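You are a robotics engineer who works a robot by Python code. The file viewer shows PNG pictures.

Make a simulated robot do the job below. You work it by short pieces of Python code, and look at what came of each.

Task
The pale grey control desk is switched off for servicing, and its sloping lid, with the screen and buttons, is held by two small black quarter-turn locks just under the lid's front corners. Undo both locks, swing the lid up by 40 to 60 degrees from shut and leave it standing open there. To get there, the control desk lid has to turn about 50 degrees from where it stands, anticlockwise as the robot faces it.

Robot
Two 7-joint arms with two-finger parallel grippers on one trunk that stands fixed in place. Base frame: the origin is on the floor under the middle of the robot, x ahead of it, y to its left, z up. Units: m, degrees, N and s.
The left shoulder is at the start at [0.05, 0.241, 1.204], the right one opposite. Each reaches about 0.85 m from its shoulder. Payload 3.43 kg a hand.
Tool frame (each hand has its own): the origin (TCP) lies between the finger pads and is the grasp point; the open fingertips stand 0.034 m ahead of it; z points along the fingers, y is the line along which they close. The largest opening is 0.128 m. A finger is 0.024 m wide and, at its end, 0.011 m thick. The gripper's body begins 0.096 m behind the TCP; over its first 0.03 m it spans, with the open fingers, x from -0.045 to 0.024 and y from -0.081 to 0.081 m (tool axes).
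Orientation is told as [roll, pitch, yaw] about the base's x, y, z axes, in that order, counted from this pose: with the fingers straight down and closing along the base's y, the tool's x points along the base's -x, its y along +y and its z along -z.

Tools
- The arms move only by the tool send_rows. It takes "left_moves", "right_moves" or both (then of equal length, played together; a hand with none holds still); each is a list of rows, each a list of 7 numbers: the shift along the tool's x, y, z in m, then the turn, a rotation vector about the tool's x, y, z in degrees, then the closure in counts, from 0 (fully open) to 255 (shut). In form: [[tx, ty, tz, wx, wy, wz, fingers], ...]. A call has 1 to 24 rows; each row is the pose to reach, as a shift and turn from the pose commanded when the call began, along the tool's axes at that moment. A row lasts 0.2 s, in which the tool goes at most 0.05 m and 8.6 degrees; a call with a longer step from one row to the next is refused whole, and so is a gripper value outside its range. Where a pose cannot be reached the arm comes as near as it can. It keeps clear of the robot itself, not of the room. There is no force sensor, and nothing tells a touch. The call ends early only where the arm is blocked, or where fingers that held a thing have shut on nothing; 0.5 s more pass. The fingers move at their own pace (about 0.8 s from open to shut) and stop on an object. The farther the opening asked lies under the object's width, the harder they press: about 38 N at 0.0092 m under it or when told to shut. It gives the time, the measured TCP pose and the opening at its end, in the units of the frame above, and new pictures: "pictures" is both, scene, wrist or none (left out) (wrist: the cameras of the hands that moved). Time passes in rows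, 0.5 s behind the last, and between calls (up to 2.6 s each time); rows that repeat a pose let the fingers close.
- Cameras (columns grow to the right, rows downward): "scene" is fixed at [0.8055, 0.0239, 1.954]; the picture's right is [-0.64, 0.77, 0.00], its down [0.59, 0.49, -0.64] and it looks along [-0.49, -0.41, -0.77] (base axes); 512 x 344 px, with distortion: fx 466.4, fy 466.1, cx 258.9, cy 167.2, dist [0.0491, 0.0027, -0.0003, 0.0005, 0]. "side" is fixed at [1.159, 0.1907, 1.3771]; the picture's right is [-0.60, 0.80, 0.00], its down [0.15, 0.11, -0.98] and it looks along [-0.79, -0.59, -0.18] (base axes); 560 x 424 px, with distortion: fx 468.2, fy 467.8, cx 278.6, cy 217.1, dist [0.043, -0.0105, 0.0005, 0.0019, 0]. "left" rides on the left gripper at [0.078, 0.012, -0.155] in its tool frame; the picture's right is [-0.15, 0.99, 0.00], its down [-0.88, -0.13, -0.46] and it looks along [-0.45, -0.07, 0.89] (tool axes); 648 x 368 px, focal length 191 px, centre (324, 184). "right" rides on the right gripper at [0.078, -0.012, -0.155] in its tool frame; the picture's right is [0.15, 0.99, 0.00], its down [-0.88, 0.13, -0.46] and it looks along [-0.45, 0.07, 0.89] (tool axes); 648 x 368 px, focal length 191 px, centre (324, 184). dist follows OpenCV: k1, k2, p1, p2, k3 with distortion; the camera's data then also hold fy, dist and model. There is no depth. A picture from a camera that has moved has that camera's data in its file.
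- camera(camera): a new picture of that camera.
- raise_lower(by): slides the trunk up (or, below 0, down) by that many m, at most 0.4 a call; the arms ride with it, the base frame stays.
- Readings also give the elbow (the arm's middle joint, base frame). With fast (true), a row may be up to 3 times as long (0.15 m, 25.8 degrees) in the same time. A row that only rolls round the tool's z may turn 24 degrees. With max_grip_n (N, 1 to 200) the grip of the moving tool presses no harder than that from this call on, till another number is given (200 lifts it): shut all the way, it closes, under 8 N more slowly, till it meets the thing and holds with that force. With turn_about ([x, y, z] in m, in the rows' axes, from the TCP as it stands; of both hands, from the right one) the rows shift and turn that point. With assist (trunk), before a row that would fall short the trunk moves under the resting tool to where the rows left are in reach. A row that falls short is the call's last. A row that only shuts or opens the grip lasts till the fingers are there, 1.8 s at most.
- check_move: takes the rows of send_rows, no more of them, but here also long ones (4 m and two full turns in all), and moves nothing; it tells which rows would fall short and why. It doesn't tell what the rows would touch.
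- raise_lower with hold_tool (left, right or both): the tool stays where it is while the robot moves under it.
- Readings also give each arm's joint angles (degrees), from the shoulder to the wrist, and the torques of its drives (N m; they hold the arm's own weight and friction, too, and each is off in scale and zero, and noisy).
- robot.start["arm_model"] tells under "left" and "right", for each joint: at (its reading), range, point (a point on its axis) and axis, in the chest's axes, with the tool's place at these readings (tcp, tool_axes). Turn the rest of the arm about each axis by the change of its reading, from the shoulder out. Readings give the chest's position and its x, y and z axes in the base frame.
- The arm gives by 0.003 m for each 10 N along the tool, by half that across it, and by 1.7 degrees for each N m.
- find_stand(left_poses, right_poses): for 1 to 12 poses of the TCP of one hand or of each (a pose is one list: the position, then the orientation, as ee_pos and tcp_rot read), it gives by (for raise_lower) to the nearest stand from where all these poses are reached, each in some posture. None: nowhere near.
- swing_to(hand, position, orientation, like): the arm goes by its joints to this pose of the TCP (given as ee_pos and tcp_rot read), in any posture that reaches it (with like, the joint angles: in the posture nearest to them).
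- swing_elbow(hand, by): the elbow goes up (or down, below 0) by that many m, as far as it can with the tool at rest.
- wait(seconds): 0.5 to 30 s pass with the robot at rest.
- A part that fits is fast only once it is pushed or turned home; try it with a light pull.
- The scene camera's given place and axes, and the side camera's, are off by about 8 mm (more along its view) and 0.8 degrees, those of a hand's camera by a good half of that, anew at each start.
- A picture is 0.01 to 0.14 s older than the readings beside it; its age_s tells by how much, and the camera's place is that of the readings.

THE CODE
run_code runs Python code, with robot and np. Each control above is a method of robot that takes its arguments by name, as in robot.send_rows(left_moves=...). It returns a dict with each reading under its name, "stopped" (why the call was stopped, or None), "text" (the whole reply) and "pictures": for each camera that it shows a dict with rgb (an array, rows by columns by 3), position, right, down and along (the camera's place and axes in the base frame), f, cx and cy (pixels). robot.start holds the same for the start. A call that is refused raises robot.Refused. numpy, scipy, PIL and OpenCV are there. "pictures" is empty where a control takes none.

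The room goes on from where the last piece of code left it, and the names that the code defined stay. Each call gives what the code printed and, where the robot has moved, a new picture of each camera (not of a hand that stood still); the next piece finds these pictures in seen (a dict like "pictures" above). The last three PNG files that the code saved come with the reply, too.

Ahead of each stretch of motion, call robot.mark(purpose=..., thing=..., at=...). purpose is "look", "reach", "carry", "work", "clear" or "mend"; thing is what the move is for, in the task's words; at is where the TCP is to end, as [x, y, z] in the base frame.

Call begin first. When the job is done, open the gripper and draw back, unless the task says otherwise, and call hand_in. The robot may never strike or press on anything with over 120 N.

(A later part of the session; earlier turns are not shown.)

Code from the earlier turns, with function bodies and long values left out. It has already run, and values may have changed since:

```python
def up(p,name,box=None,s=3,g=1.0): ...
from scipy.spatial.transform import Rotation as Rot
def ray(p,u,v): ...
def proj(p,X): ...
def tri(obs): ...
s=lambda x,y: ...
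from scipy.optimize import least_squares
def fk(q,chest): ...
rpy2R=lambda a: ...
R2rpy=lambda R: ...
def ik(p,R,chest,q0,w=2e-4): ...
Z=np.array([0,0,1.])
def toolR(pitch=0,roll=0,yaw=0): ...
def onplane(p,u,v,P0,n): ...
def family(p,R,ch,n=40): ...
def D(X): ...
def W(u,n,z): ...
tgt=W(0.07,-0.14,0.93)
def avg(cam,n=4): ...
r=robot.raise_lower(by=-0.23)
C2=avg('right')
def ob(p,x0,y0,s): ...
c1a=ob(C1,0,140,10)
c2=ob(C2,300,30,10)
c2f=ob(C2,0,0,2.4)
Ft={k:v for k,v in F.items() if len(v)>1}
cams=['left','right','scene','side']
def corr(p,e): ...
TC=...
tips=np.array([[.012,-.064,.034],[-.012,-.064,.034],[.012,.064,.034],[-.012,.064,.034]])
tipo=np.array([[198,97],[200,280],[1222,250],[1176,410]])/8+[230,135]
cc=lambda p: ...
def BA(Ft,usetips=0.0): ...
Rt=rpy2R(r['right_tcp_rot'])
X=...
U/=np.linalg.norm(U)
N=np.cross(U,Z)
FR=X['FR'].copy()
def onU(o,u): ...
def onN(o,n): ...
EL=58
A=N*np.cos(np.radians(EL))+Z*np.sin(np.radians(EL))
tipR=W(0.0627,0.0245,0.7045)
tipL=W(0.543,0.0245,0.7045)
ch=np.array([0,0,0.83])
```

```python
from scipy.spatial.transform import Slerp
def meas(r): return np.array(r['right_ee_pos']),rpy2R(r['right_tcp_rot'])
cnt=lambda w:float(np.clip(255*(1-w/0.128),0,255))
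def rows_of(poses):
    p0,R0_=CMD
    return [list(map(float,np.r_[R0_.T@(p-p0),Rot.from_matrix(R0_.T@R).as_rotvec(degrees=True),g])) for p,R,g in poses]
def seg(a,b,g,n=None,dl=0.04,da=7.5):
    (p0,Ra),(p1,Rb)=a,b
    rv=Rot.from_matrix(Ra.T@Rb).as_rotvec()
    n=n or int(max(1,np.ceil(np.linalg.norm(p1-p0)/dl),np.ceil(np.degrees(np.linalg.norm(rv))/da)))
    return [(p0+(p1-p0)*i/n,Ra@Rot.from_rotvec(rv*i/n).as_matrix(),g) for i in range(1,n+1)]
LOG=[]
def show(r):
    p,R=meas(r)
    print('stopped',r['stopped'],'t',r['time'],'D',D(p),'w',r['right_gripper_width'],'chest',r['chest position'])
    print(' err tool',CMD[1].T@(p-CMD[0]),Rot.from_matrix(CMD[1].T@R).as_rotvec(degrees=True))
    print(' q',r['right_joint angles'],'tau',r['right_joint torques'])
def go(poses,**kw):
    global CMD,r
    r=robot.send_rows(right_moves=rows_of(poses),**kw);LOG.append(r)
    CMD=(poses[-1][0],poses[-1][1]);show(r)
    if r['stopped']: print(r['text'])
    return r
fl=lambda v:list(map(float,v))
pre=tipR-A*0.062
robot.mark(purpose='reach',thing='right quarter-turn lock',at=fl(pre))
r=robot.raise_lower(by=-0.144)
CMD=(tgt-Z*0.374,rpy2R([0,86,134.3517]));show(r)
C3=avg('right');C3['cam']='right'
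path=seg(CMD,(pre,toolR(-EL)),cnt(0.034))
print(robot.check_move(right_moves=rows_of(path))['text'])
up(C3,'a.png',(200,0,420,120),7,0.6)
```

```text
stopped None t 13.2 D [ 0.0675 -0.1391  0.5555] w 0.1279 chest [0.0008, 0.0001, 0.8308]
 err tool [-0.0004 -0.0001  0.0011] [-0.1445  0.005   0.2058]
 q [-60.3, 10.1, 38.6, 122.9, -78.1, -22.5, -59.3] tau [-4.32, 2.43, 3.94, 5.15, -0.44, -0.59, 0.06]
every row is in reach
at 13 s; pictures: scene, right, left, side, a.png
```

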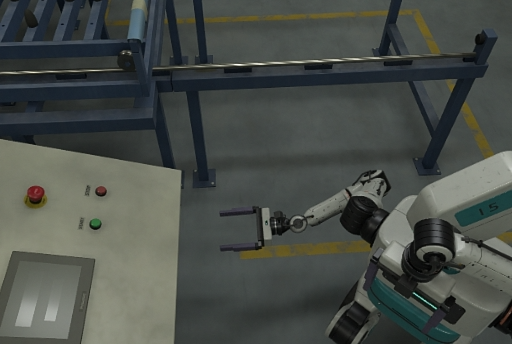

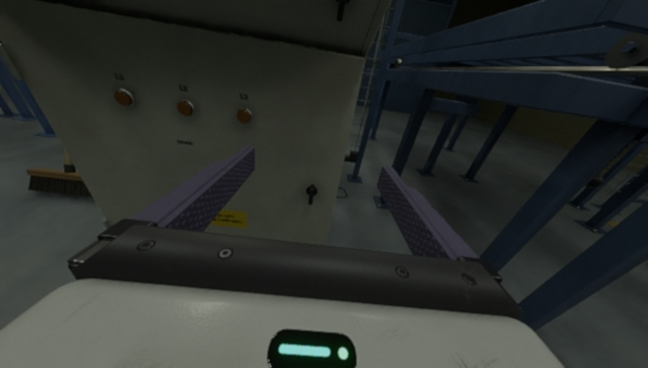

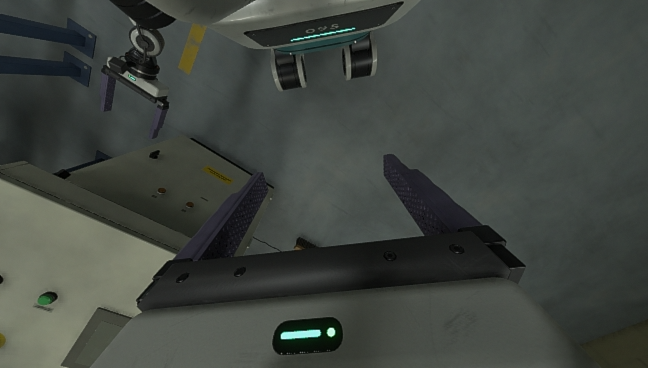

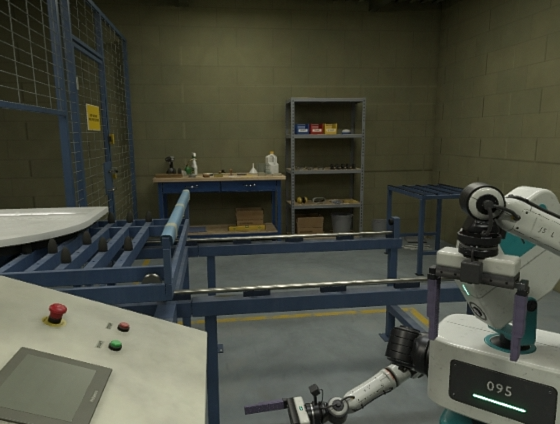

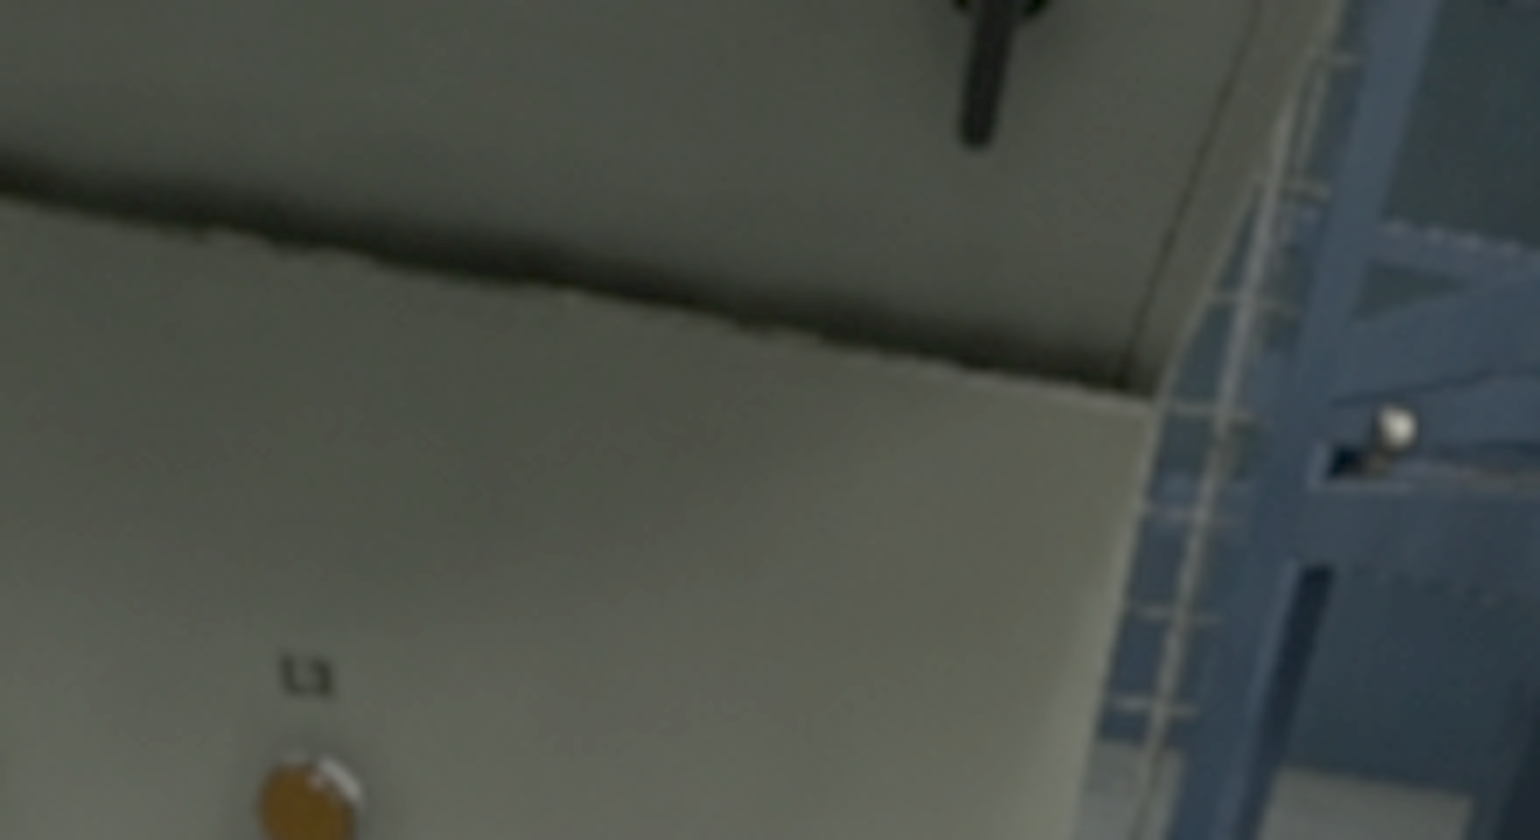

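```python
L3=avg('left');L3['cam']='left'
go(path)
def snap(n=4):
    p=avg('right',n);p['cam']='right';return p
C4=snap()
up(C4,'a.png',(260,80,400,200),10,0.6)
up(C4,'b.png',None,2.4,0.7)
print(proj(cc(C4),tipR))
```

```text
stopped None t 15.5 D [ 0.0622 -0.0076  0.6499] w 0.0342 chest [-0.0004, 0.0007, 0.8288]
 err tool [-0.0017  0.0005 -0.0013] [0.0007 0.2    0.0011]
 q [-12.1, 38.0, 21.3, 55.1, -132.7, -83.1, -4.7] tau [2.8, 11.59, 3.28, 4.22, 0.04, -0.54, 0.0]
[317.8352 158.3356]
at 15 s; pictures: scene, right, side, a.png, b.png
```

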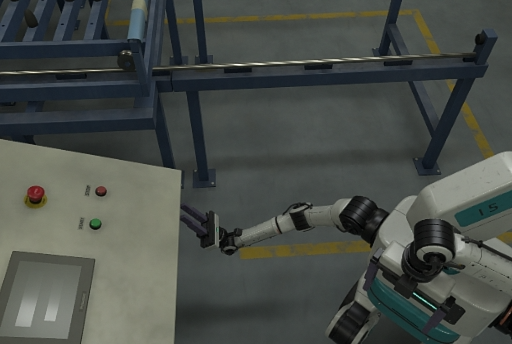

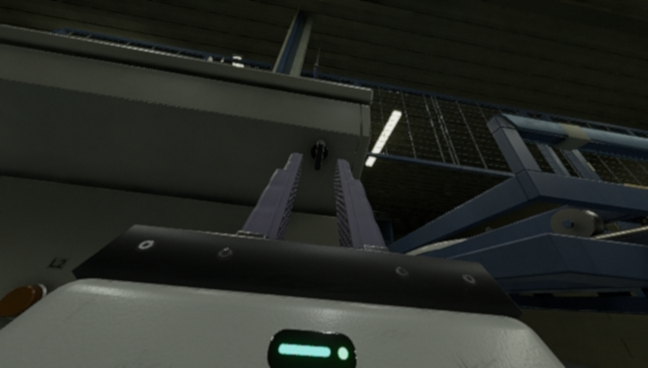

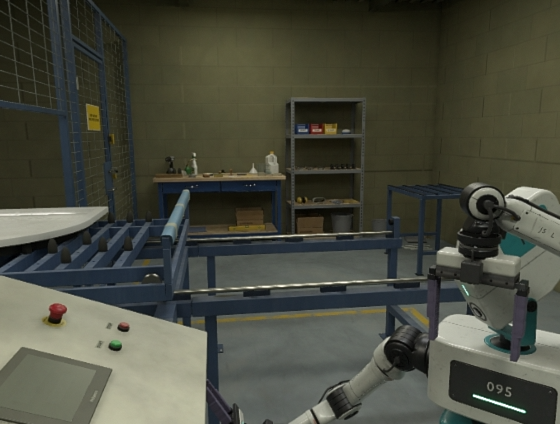

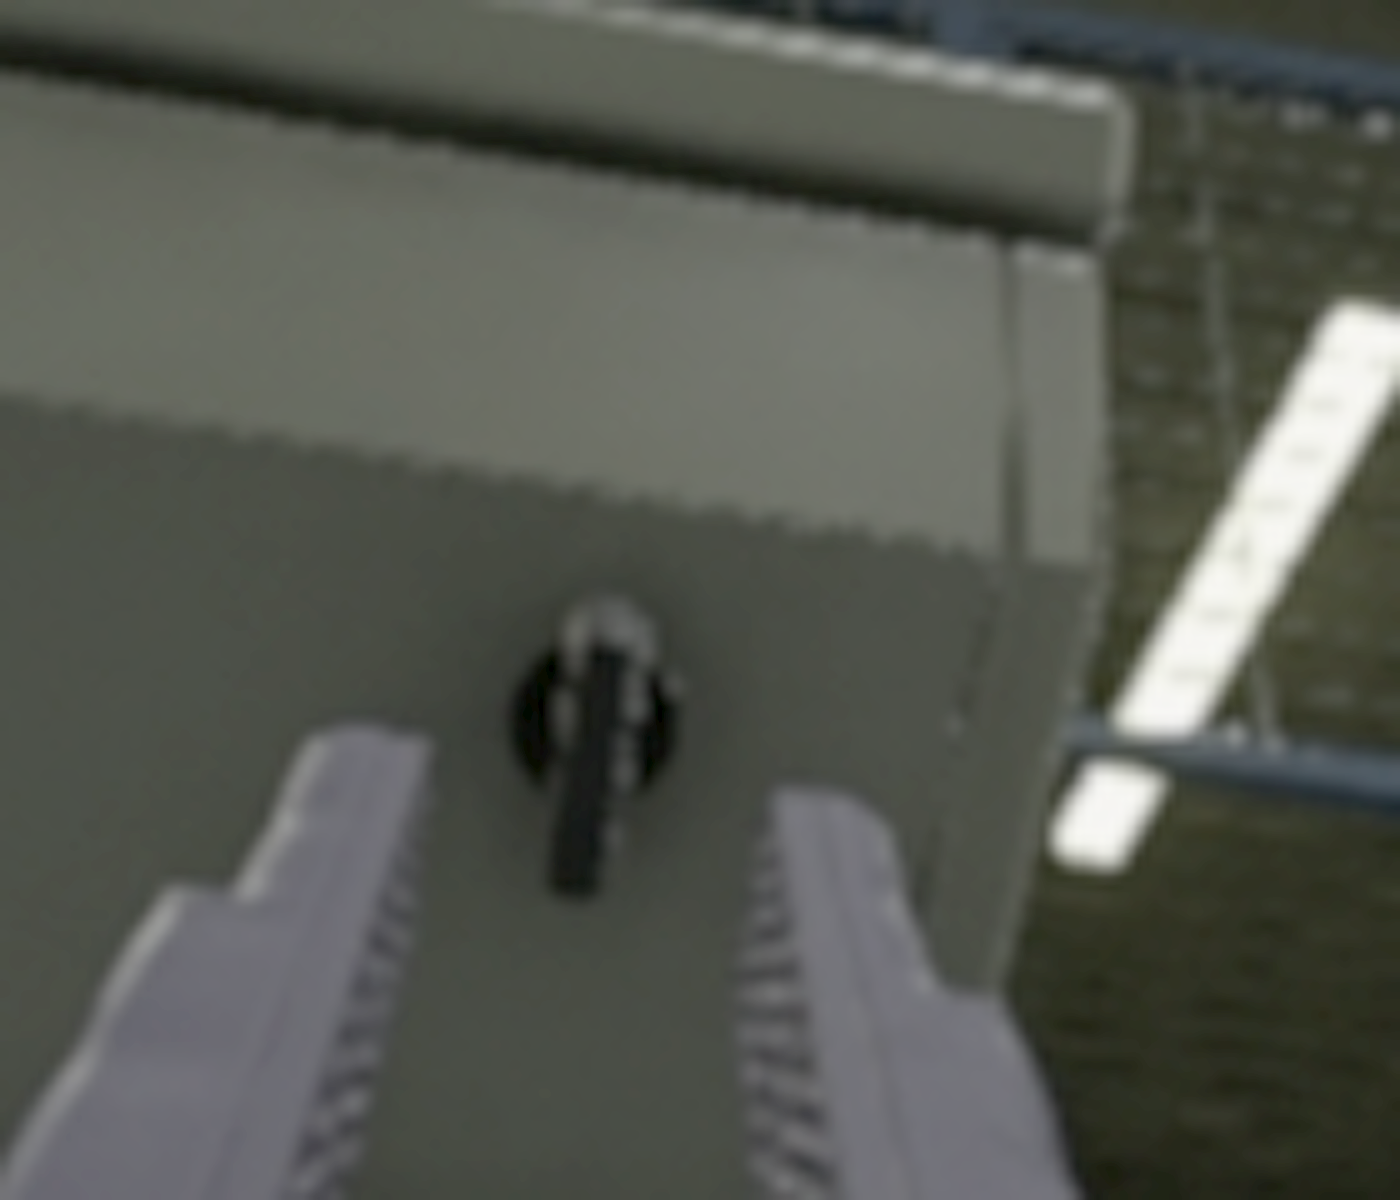

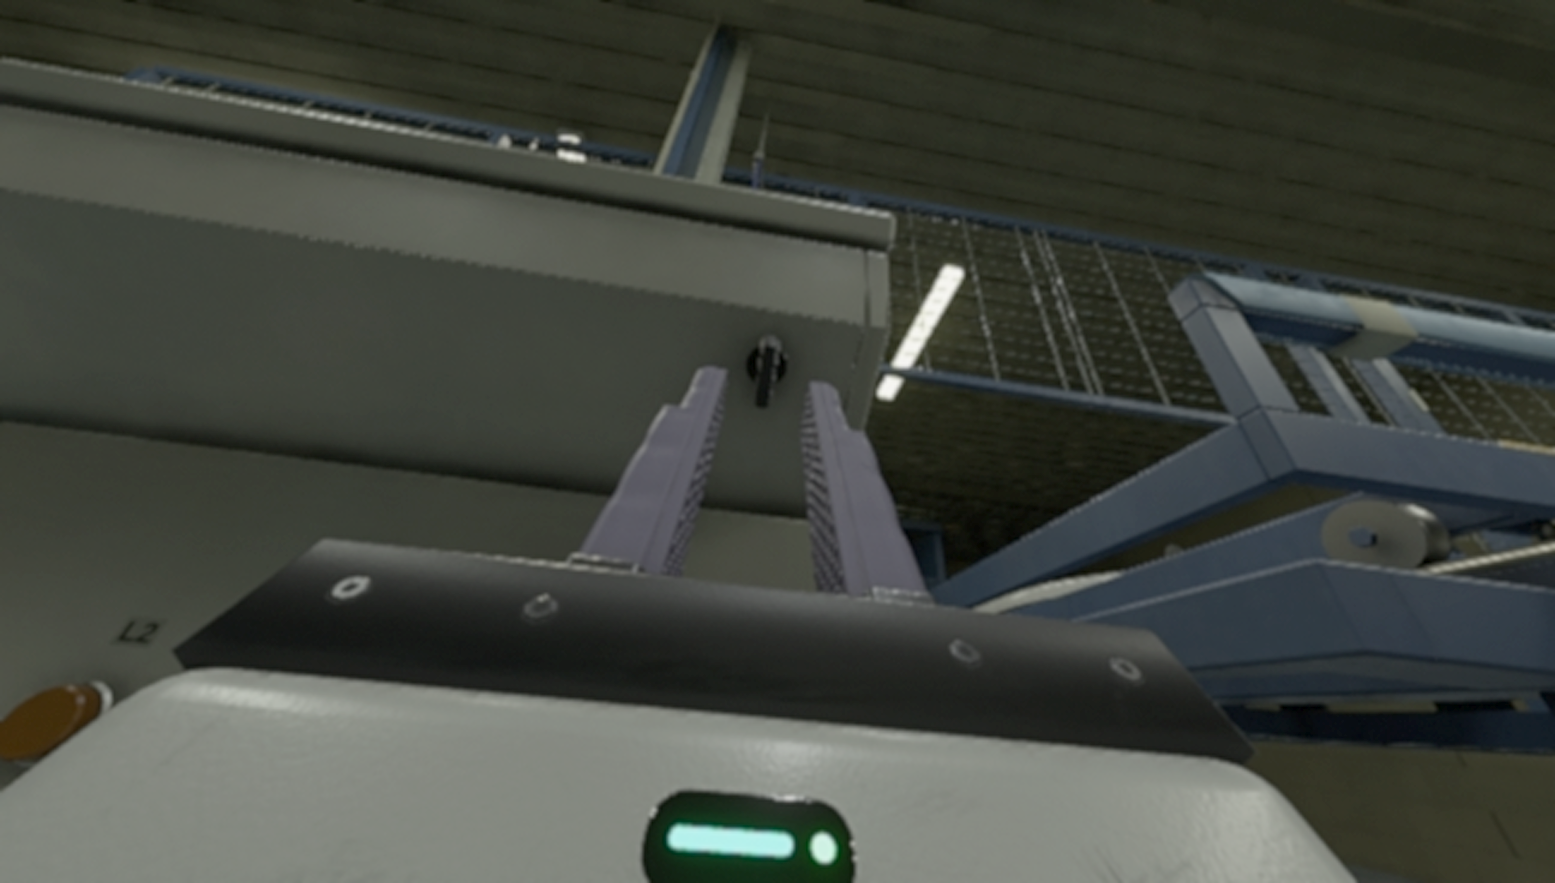

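```python
c3=ob(C3,200,0,7);c4=ob(C4,260,80,10)
Ft['wingF'].append(c4(607,648));Ft['wingB']=[c4(574,897),c2(238,1015),c3(975,150)]
Ft['base']=[c4(595,718),c2(257,865)]
Ft['seamB'].append(c4(1015,560));Ft['seamT'].append(c4(1008,240));Ft['FR'].append(c4(1137,85));Ft['wallB'].append(c4(1108,572))
Ft['lidB']=[c4(1118,232),c2(822,382)];Ft['wallT']=[c4(1098,255),c2(783,415)]
Ft['doorC']=[c3(1155,407),c2(465,1100)]
Ft['L1'].append((C3,123,98));Ft['L3'].append(c3(305,808));Ft['doorlock'].append((C3,311.7,190))
E,X,sdv=BA(Ft,1.0)
for c in cams: print(c,E[c][:3],np.degrees(E[c][3:]))
for k in X: print(k,D(X[k]),np.round(max(np.linalg.norm(proj(cc(p),X[k])-[u,v]) for p,u,v in Ft[k]),1))
t2=np.array([[.012,-.0171,.034],[.012,.0171,.034]]);print((proj(cc(TC),t2)-[260,80])*10)
Rg=toolR(-EL)
for k in ('wingF','wingB','base','seamB','doorC'): print(k,Rg.T@(X[k]-tipR))
```

```text
cost 43.08867471464184
left [ 0.0001 -0.0025 -0.0103] [0.0781 0.0124 0.4162]
right [0.0059 0.0006 0.0073] [-0.1497 -0.2213  0.4278]
scene [0.0002 0.0012 0.0135] [-0.2965 -0.2203 -0.2963]
side [-0.0031 -0.0053  0.0024] [ 0.2171 -0.0706  0.8542]
FR [ 0.     -0.0032  0.811 ] 1.1
FL [ 0.6042 -0.0009  0.811 ] 0.7
BR [0.001  0.531  1.0142] 0.4
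stop [0.1308 0.2003 0.9047] 0.6
start [0.2369 0.1997 0.9048] 0.6
scrFR [0.3367 0.1888 0.8934] 0.4
scrBR [0.3369 0.3594 0.9571] 0.6
scrFL [0.5599 0.1885 0.8936] 0.6
seamB [0.0145 0.0123 0.7365] 0.5
seamT [0.016  0.0072 0.7901] 0.7
wallB [0.004  0.0121 0.7363] 1.4
wingF [0.0623 0.0107 0.7125] 0.4
doorlock [0.0721 0.0932 0.3948] 0.6
L1 [0.4308 0.0934 0.5469] 0.8
L3 [0.2146 0.09   0.5463] 1.3
wingB [0.0624 0.0349 0.6954] 0.5
base [0.0622 0.0319 0.7203] 0.5
lidB [-0.0001  0.0071  0.795 ] 0.1
wallT [0.0031 0.008  0.7907] 0.3
doorC [0.0103 0.1016 0.6654] 0.6
[[438.795  739.0486]
 [777.3605 784.6887]]
wingF [ 0.0159  0.0004 -0.0005]
wingB [-0.0136  0.0003 -0.0023]
base [0.0021 0.0005 0.0173]
seamB [0.0273 0.0482 0.0207]
doorC [-0.0861  0.0524  0.0077]
at 15 s; pictures: none, as the robot has not moved
```

```python
gR=tipR+Rg@[0.0025,0.0002,-0.021]
robot.mark(purpose='reach',thing='right quarter-turn lock',at=fl(gR))
go(seg(CMD,(gR,Rg),cnt(0.034),3)+[(gR,Rg,255)],max_grip_n=20)
C5=snap();up(C5,'a.png',(260,80,400,200),8,0.6)
```

```text
stopped None t 18.1 D [0.0624 0.0109 0.6881] w 0.0079 chest [-0.0004, 0.0007, 0.8288]
 err tool [ 0.0004  0.0001 -0.0001] [ 0.1127 -0.0003  0.3403]
 q [-13.1, 40.9, 23.0, 59.7, -130.5, -77.8, -6.4] tau [2.34, 12.24, 3.62, 4.6, -0.13, -0.74, 0.13]
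at 18 s; pictures: scene, right, side, a.png
```

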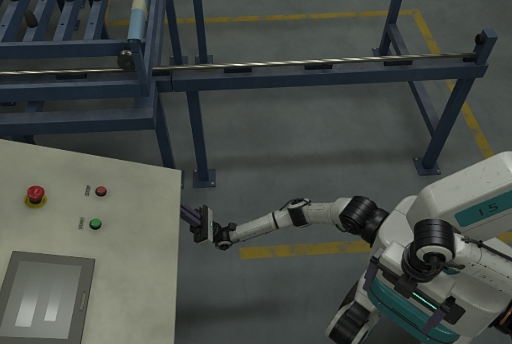

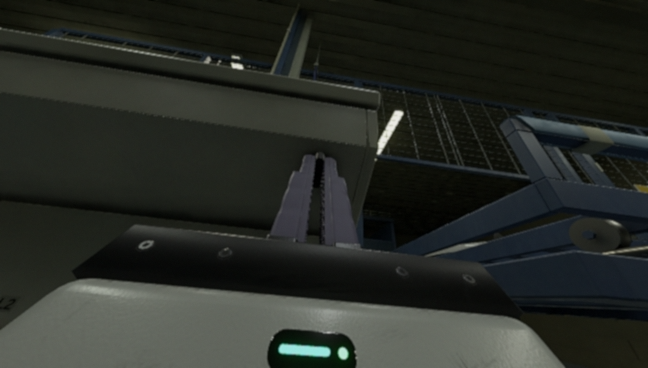

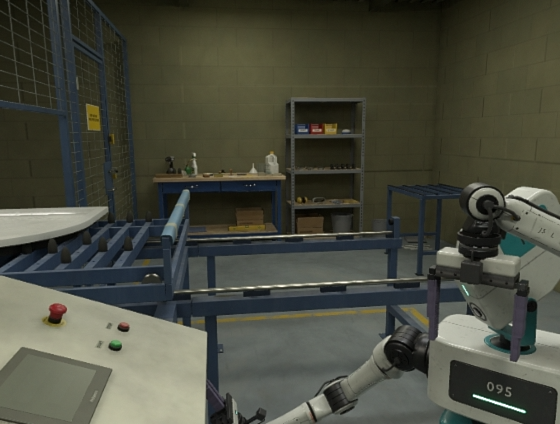

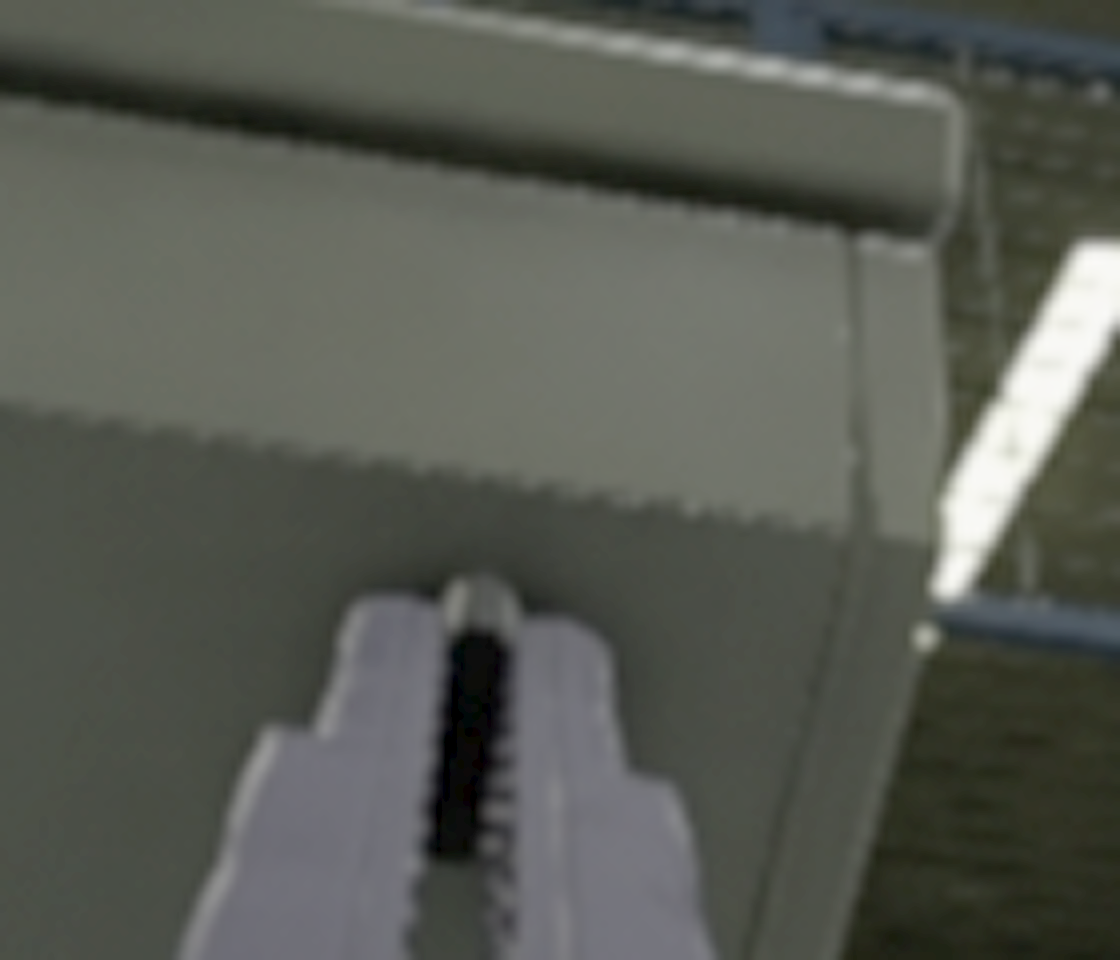

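```python
robot.mark(purpose='work',thing='right quarter-turn lock',at=fl(gR))
go([(gR,toolR(-EL,a),255) for a in (-5,-10,-15)])
C6=snap();up(C6,'a.png',(260,100,380,200),9,0.6)
```

```text
stopped None t 19.3 D [0.0624 0.0109 0.6881] w 0.014 chest [-0.0004, 0.0006, 0.8288]
 err tool [ 0.0003  0.0002 -0.0001] [ 0.1991 -0.0312  1.1652]
 q [-12.6, 40.0, 24.5, 59.7, -132.5, -77.0, -19.8] tau [2.95, 12.13, 3.79, 4.1, -0.43, -0.95, -0.64]
at 19 s; pictures: scene, right, side, a.png
```

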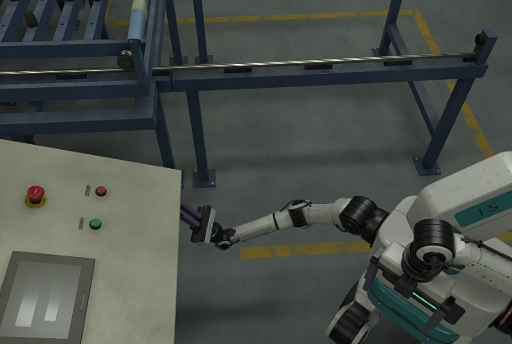

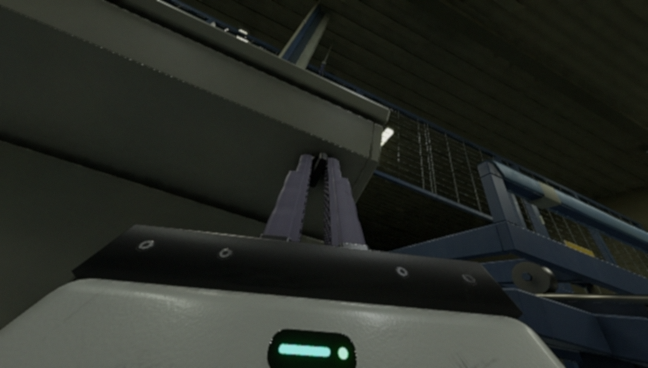

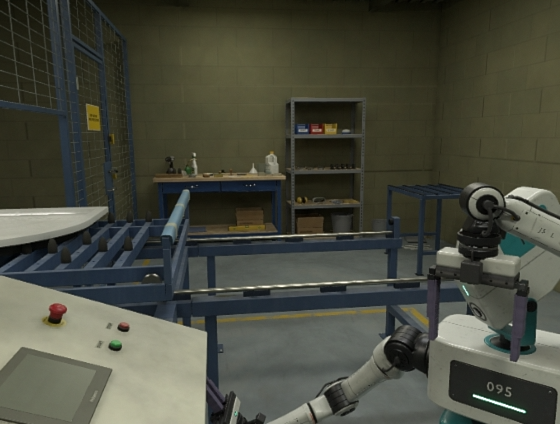

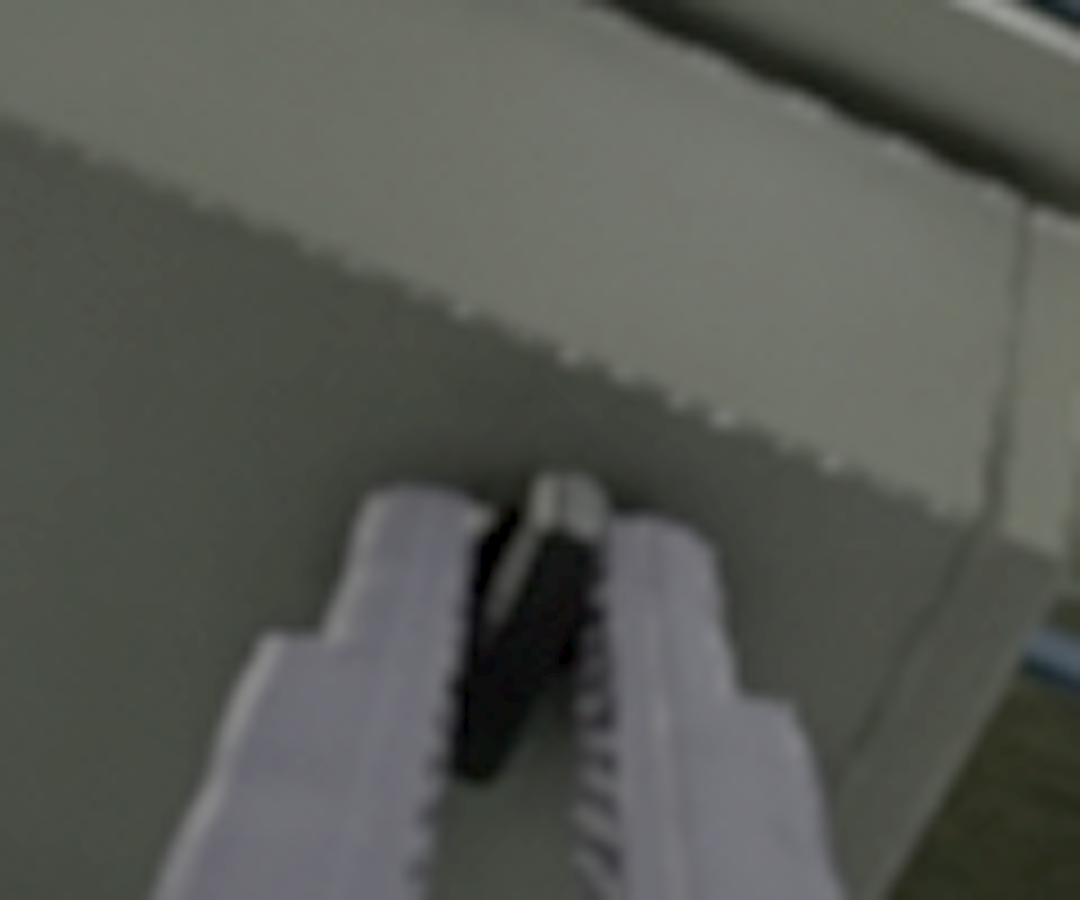

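```python
go([(gR,toolR(-EL,a),255) for a in (-7,0,6,12)])
C6=snap();up(C6,'a.png',(260,100,380,200),9,0.6)
```

```text
stopped None t 20.7 D [0.0622 0.0112 0.6882] w 0.0078 chest [-0.0004, 0.0007, 0.8292]
 err tool [0.0002 0.0002 0.0001] [ 0.3143 -0.0603 -0.1537]
 q [-13.3, 41.7, 21.8, 59.3, -129.1, -78.6, 4.8] tau [2.66, 12.23, 3.4, 4.32, -0.05, -0.66, 0.2]
at 21 s; pictures: scene, right, side, a.png
```

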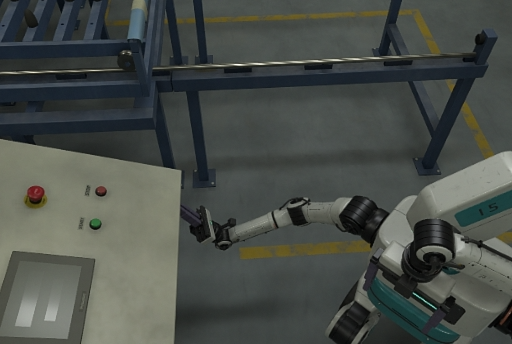

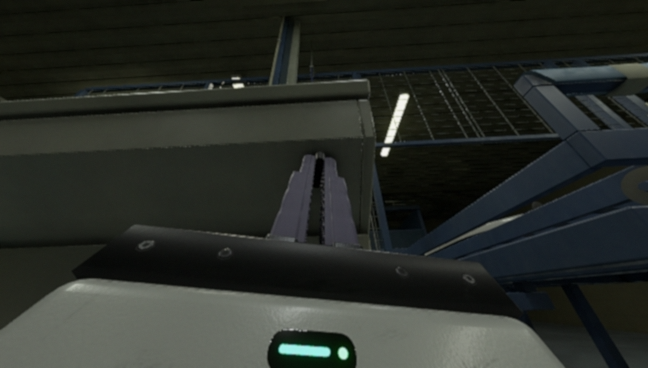

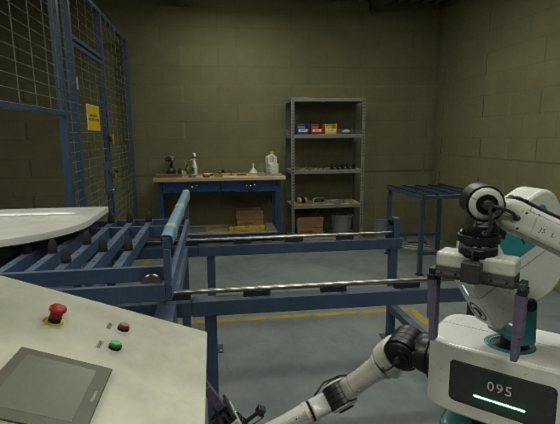

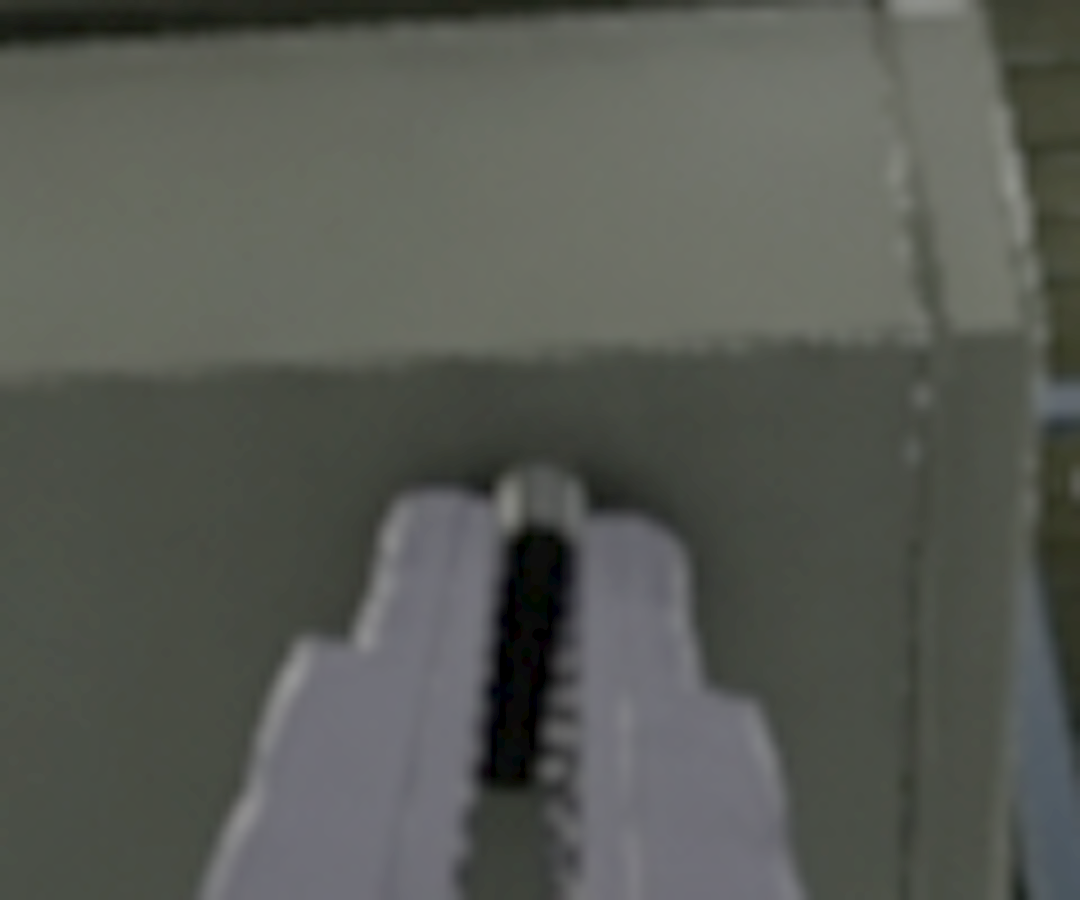

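```python
go([(gR,toolR(-EL,a),255) for a in (22,34,46,58,70,80,87,91)])
C7=snap();up(C7,'a.png',(240,90,400,220),8,0.6)
```

```text
stopped None t 22.6 D [0.0621 0.0116 0.6869] w 0.0079 chest [0.0005, 0.0003, 0.8298]
 err tool [ 0.0004  0.0009 -0.0007] [-0.0011 -0.043  -0.5537]
 q [-15.5, 47.2, 12.9, 59.1, -118.1, -83.6, 80.2] tau [3.45, 12.08, 3.24, 4.28, -0.7, -1.24, 0.45]
at 23 s; pictures: scene, right, side, a.png
```

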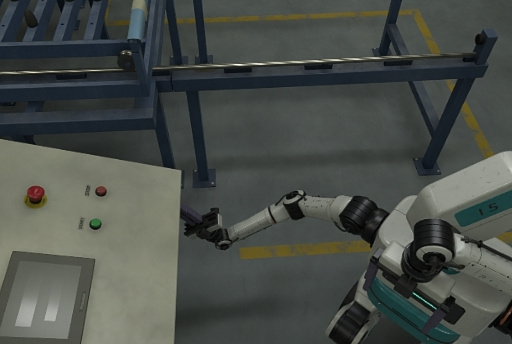

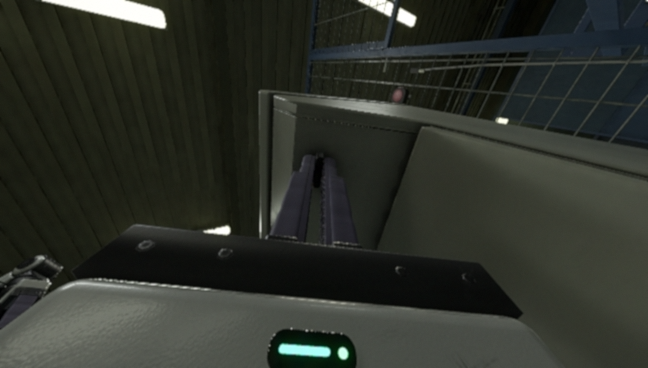

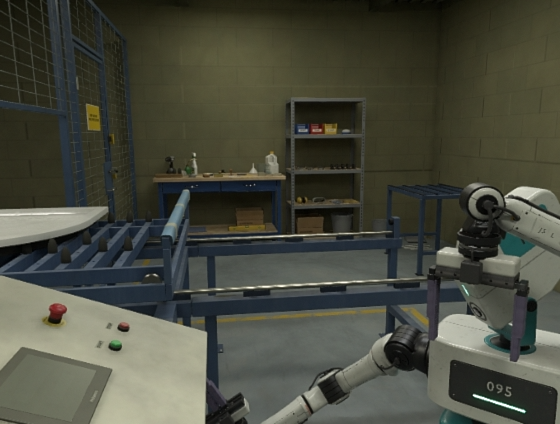

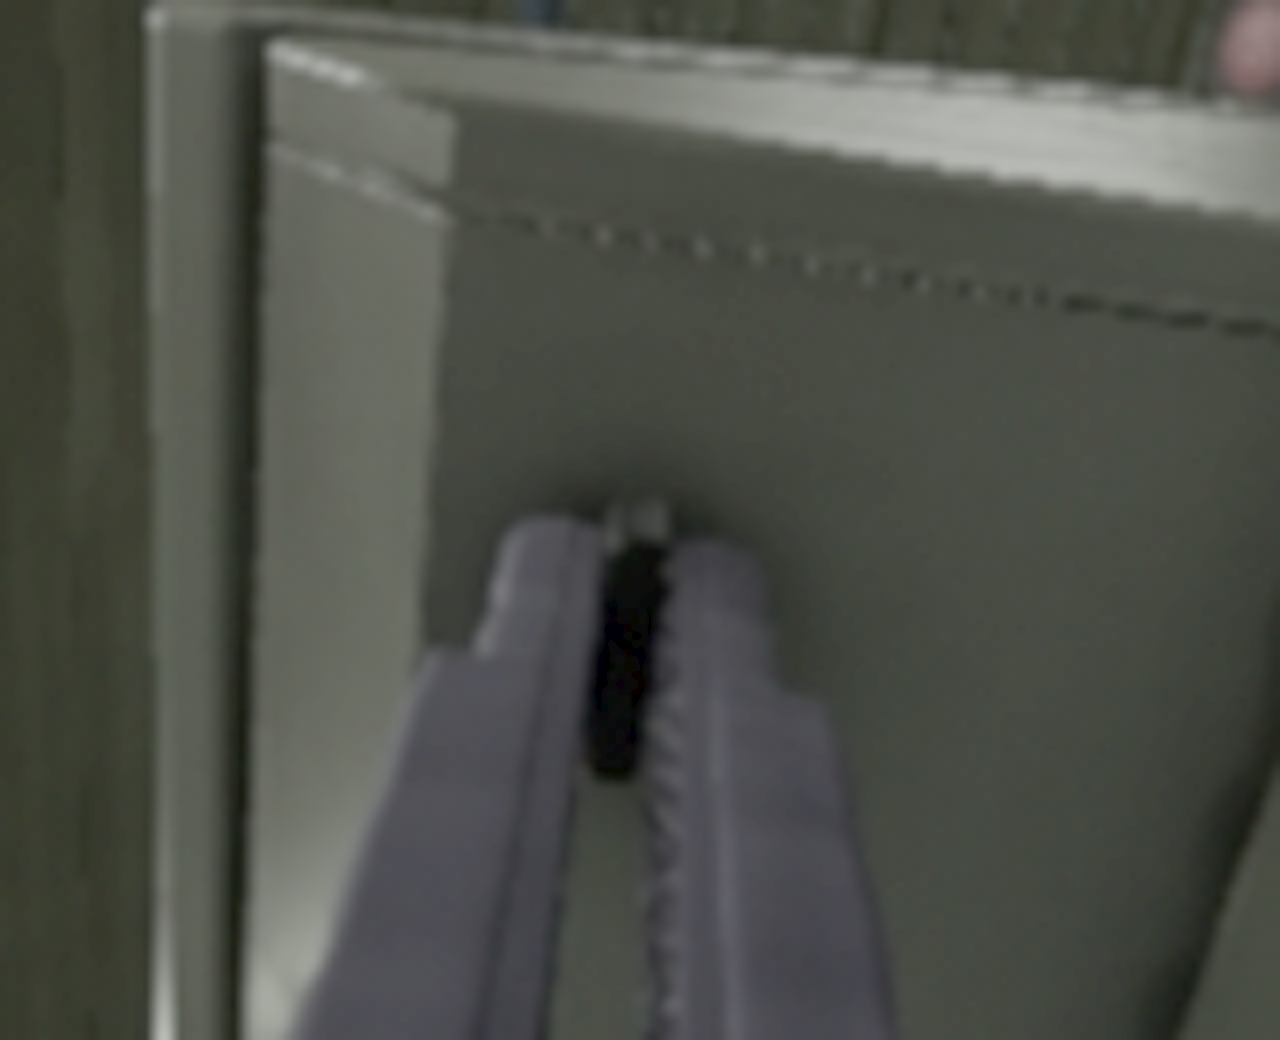

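```python
sh=np.array([0.05,-0.2412,0.83])
tipL=W(0.542,0.0235,0.704);pivL=tipL+0.007*A
def poseL(roll,tx,ty,back=0.0):
    z=Rg@np.array([-np.tan(np.radians(tx)),-np.tan(np.radians(ty)),1]);z/=np.linalg.norm(z)
    ax=np.cross(A,z);T=Rot.from_rotvec(ax/np.linalg.norm(ax)*np.arccos(A@z)).as_matrix()
    R=T@toolR(-EL,roll);return pivL-R[:,2]*(0.027+back),R
def chk(ps): 
    try: return robot.check_move(right_moves=rows_of(ps))['text']
    except robot.Refused as e: return 'REF '+str(e)
go_=cnt(0.034)
R91=toolR(-EL,91)
for tx,ty in ((0.1,0),(4,2),(5,3),(6,0),(8,0),(7,3),(10,0)):
    p,R=poseL(0,tx,ty);print(tx,ty,np.linalg.norm(p-R[:,2]*0.236-sh),chk([(gR-A*0.035,R91,go_),(W(0.542,-0.04,0.672),toolR(-46),go_),(p,R,go_),(*poseL(90,tx,ty),go_),(*poseL(0,tx,ty),go_),(*poseL(-90,tx,ty),go_)]))
```

```text
0.1 0 0.6234045663362358 right hand would fall short: row 3, 4, 5, 6 (row 3: the arm is stretched; short by 0.009 m and 2.0 degrees; no clear posture reaches the last pose from here; it does with the tool turned by [1.0, 14.0, 6.0] degrees about the base axes; with assist the robot looks for a place from which the rows are in reach)
4 2 0.6034531014543575 right hand would fall short: row 6 (row 6: joint 7 at its end (1 is at the shoulder); short by 0.003 m and 51.0 degrees; another posture of the arm reaches the last pose; with assist the robot looks for a place from which the rows are in reach)
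5 3 0.5971510455814273 right hand would fall short: row 6 (row 6: joint 7 at its end (1 is at the shoulder); short by 0.0 m and 50.0 degrees; another posture of the arm reaches the last pose; with assist the robot looks for a place from which the rows are in reach)
6 0 0.6006649326178144 right hand would fall short: row 6 (row 6: the arm is stretched; short by 0.002 m and 116.0 degrees; another posture of the arm reaches the last pose; with assist the robot looks for a place from which the rows are in reach)
8 0 0.5930026913083215 right hand would fall short: row 6 (row 6: joint 7 at its end (1 is at the shoulder); short by 0.001 m and 48.0 degrees; another posture of the arm reaches the last pose; with assist the robot looks for a place from which the rows are in reach)
7 3 0.5894140992475174 right hand would fall short: row 6 (row 6: joint 7 at its end (1 is at the shoulder); short by 0.0 m and 47.0 degrees; another posture of the arm reaches the last pose; with assist the robot looks for a place from which the rows are in reach)
10 0 0.5853811431184942 right hand would fall short: row 6 (row 6: joint 7 at its end (1 is at the shoulder); short by 0.002 m and 45.0 degrees; another posture of the arm reaches the last pose; with assist the robot looks for a place from which the rows are in reach)
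at 23 s; pictures: scene, side
```

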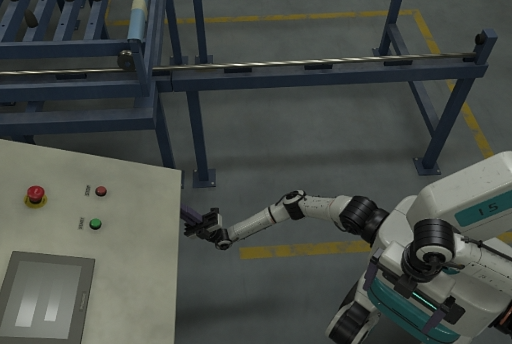

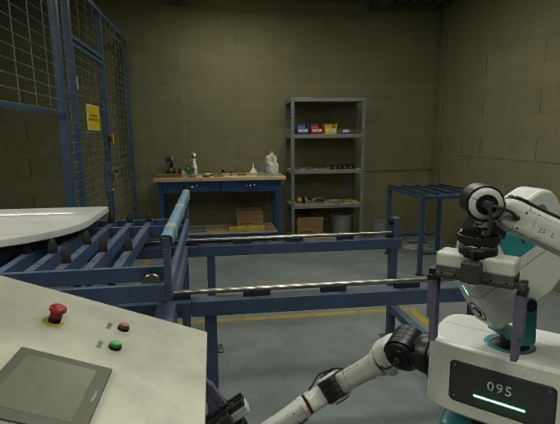

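```python
from scipy.interpolate import CubicSpline, PchipInterpolator
b1=gR-A*0.035
pL,RL=poseL(0,5,3)
preL=pL+Rg@[0.022,0,-0.028];RpreL=poseL(0,7,3)[1]
print(D(b1),D(preL),np.linalg.norm(preL-RpreL[:,2]*0.236-sh))
robot.mark(purpose='clear',thing='right quarter-turn lock',at=fl(b1))
go([(gR,R91,cnt(0.03))]+seg((gR,R91),(b1,R91),cnt(0.03),2))
C8=snap(2);up(C8,'b.png',(240,90,400,220),6,0.6)
n=15
sp=PchipInterpolator([0,0.2,0.8,1],[b1,W(0.15,-0.035,0.655),W(0.455,-0.04,0.665),preL])
sl=Slerp([0,1],Rot.from_matrix([R91,RpreL]))
ts=np.r_[0.05,np.linspace(0.12,0.96,n-2),1]
path=[(sp(t),sl(t).as_matrix(),go_) for t in ts]
print(np.array([D(p+R[:,2]*0.034) for p,R,g in path]))
c=chk(path);print(c)
if c.startswith('every'):
    robot.mark(purpose='reach',thing='left quarter-turn lock',at=fl(preL))
    go(path)
    C9=snap();up(C9,'a.png',(240,80,380,200),10,0.6);print((proj(cc(C9),tipL)-[240,80])*10)
```

```text
[ 0.0625 -0.0073  0.6583] [ 0.5406 -0.0225  0.6763] 0.5762441742485404
stopped None t 23.9 D [ 0.0615 -0.0072  0.6569] w 0.0299 chest [0.0005, 0.0004, 0.8298]
 err tool [ 0.001   0.0009 -0.0011] [-0.1043 -0.2231 -0.0769]
 q [-15.4, 44.7, 10.9, 56.6, -119.5, -87.6, 81.9] tau [2.83, 11.85, 3.69, 3.21, -0.19, -0.76, 0.03]
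[[ 0.0839  0.0026  0.6859]
 [ 0.1147 -0.0076  0.6844]
 [ 0.1463 -0.0156  0.6836]
 [ 0.1793 -0.0215  0.6836]
 [ 0.2143 -0.0256  0.6839]
 [ 0.2509 -0.0282  0.6845]
 [ 0.2882 -0.0293  0.6853]
 [ 0.3259 -0.0292  0.6864]
 [ 0.363  -0.0279  0.6877]
 [ 0.3992 -0.0255  0.6891]
 [ 0.4337 -0.0222  0.6907]
 [ 0.466  -0.0181  0.6926]
 [ 0.4966 -0.0126  0.6958]
 [ 0.526  -0.0056  0.7001]
 [ 0.5424 -0.0011  0.7027]]
every row is in reach
stopped None t 27.3 D [ 0.5413 -0.023   0.6754] w 0.0337 chest [0.0005, 0.0004, 0.83]
 err tool [-0.0002 -0.0007 -0.001 ] [-0.0027  0.0917  0.0225]
 q [31.9, 7.6, -11.9, 46.4, -140.0, -74.4, -48.5] tau [12.66, 1.6, 0.82, 6.37, -0.38, -0.48, -0.06]
[781.4877 958.0455]
at 27 s; pictures: scene, right, side, b.png, a.png
```

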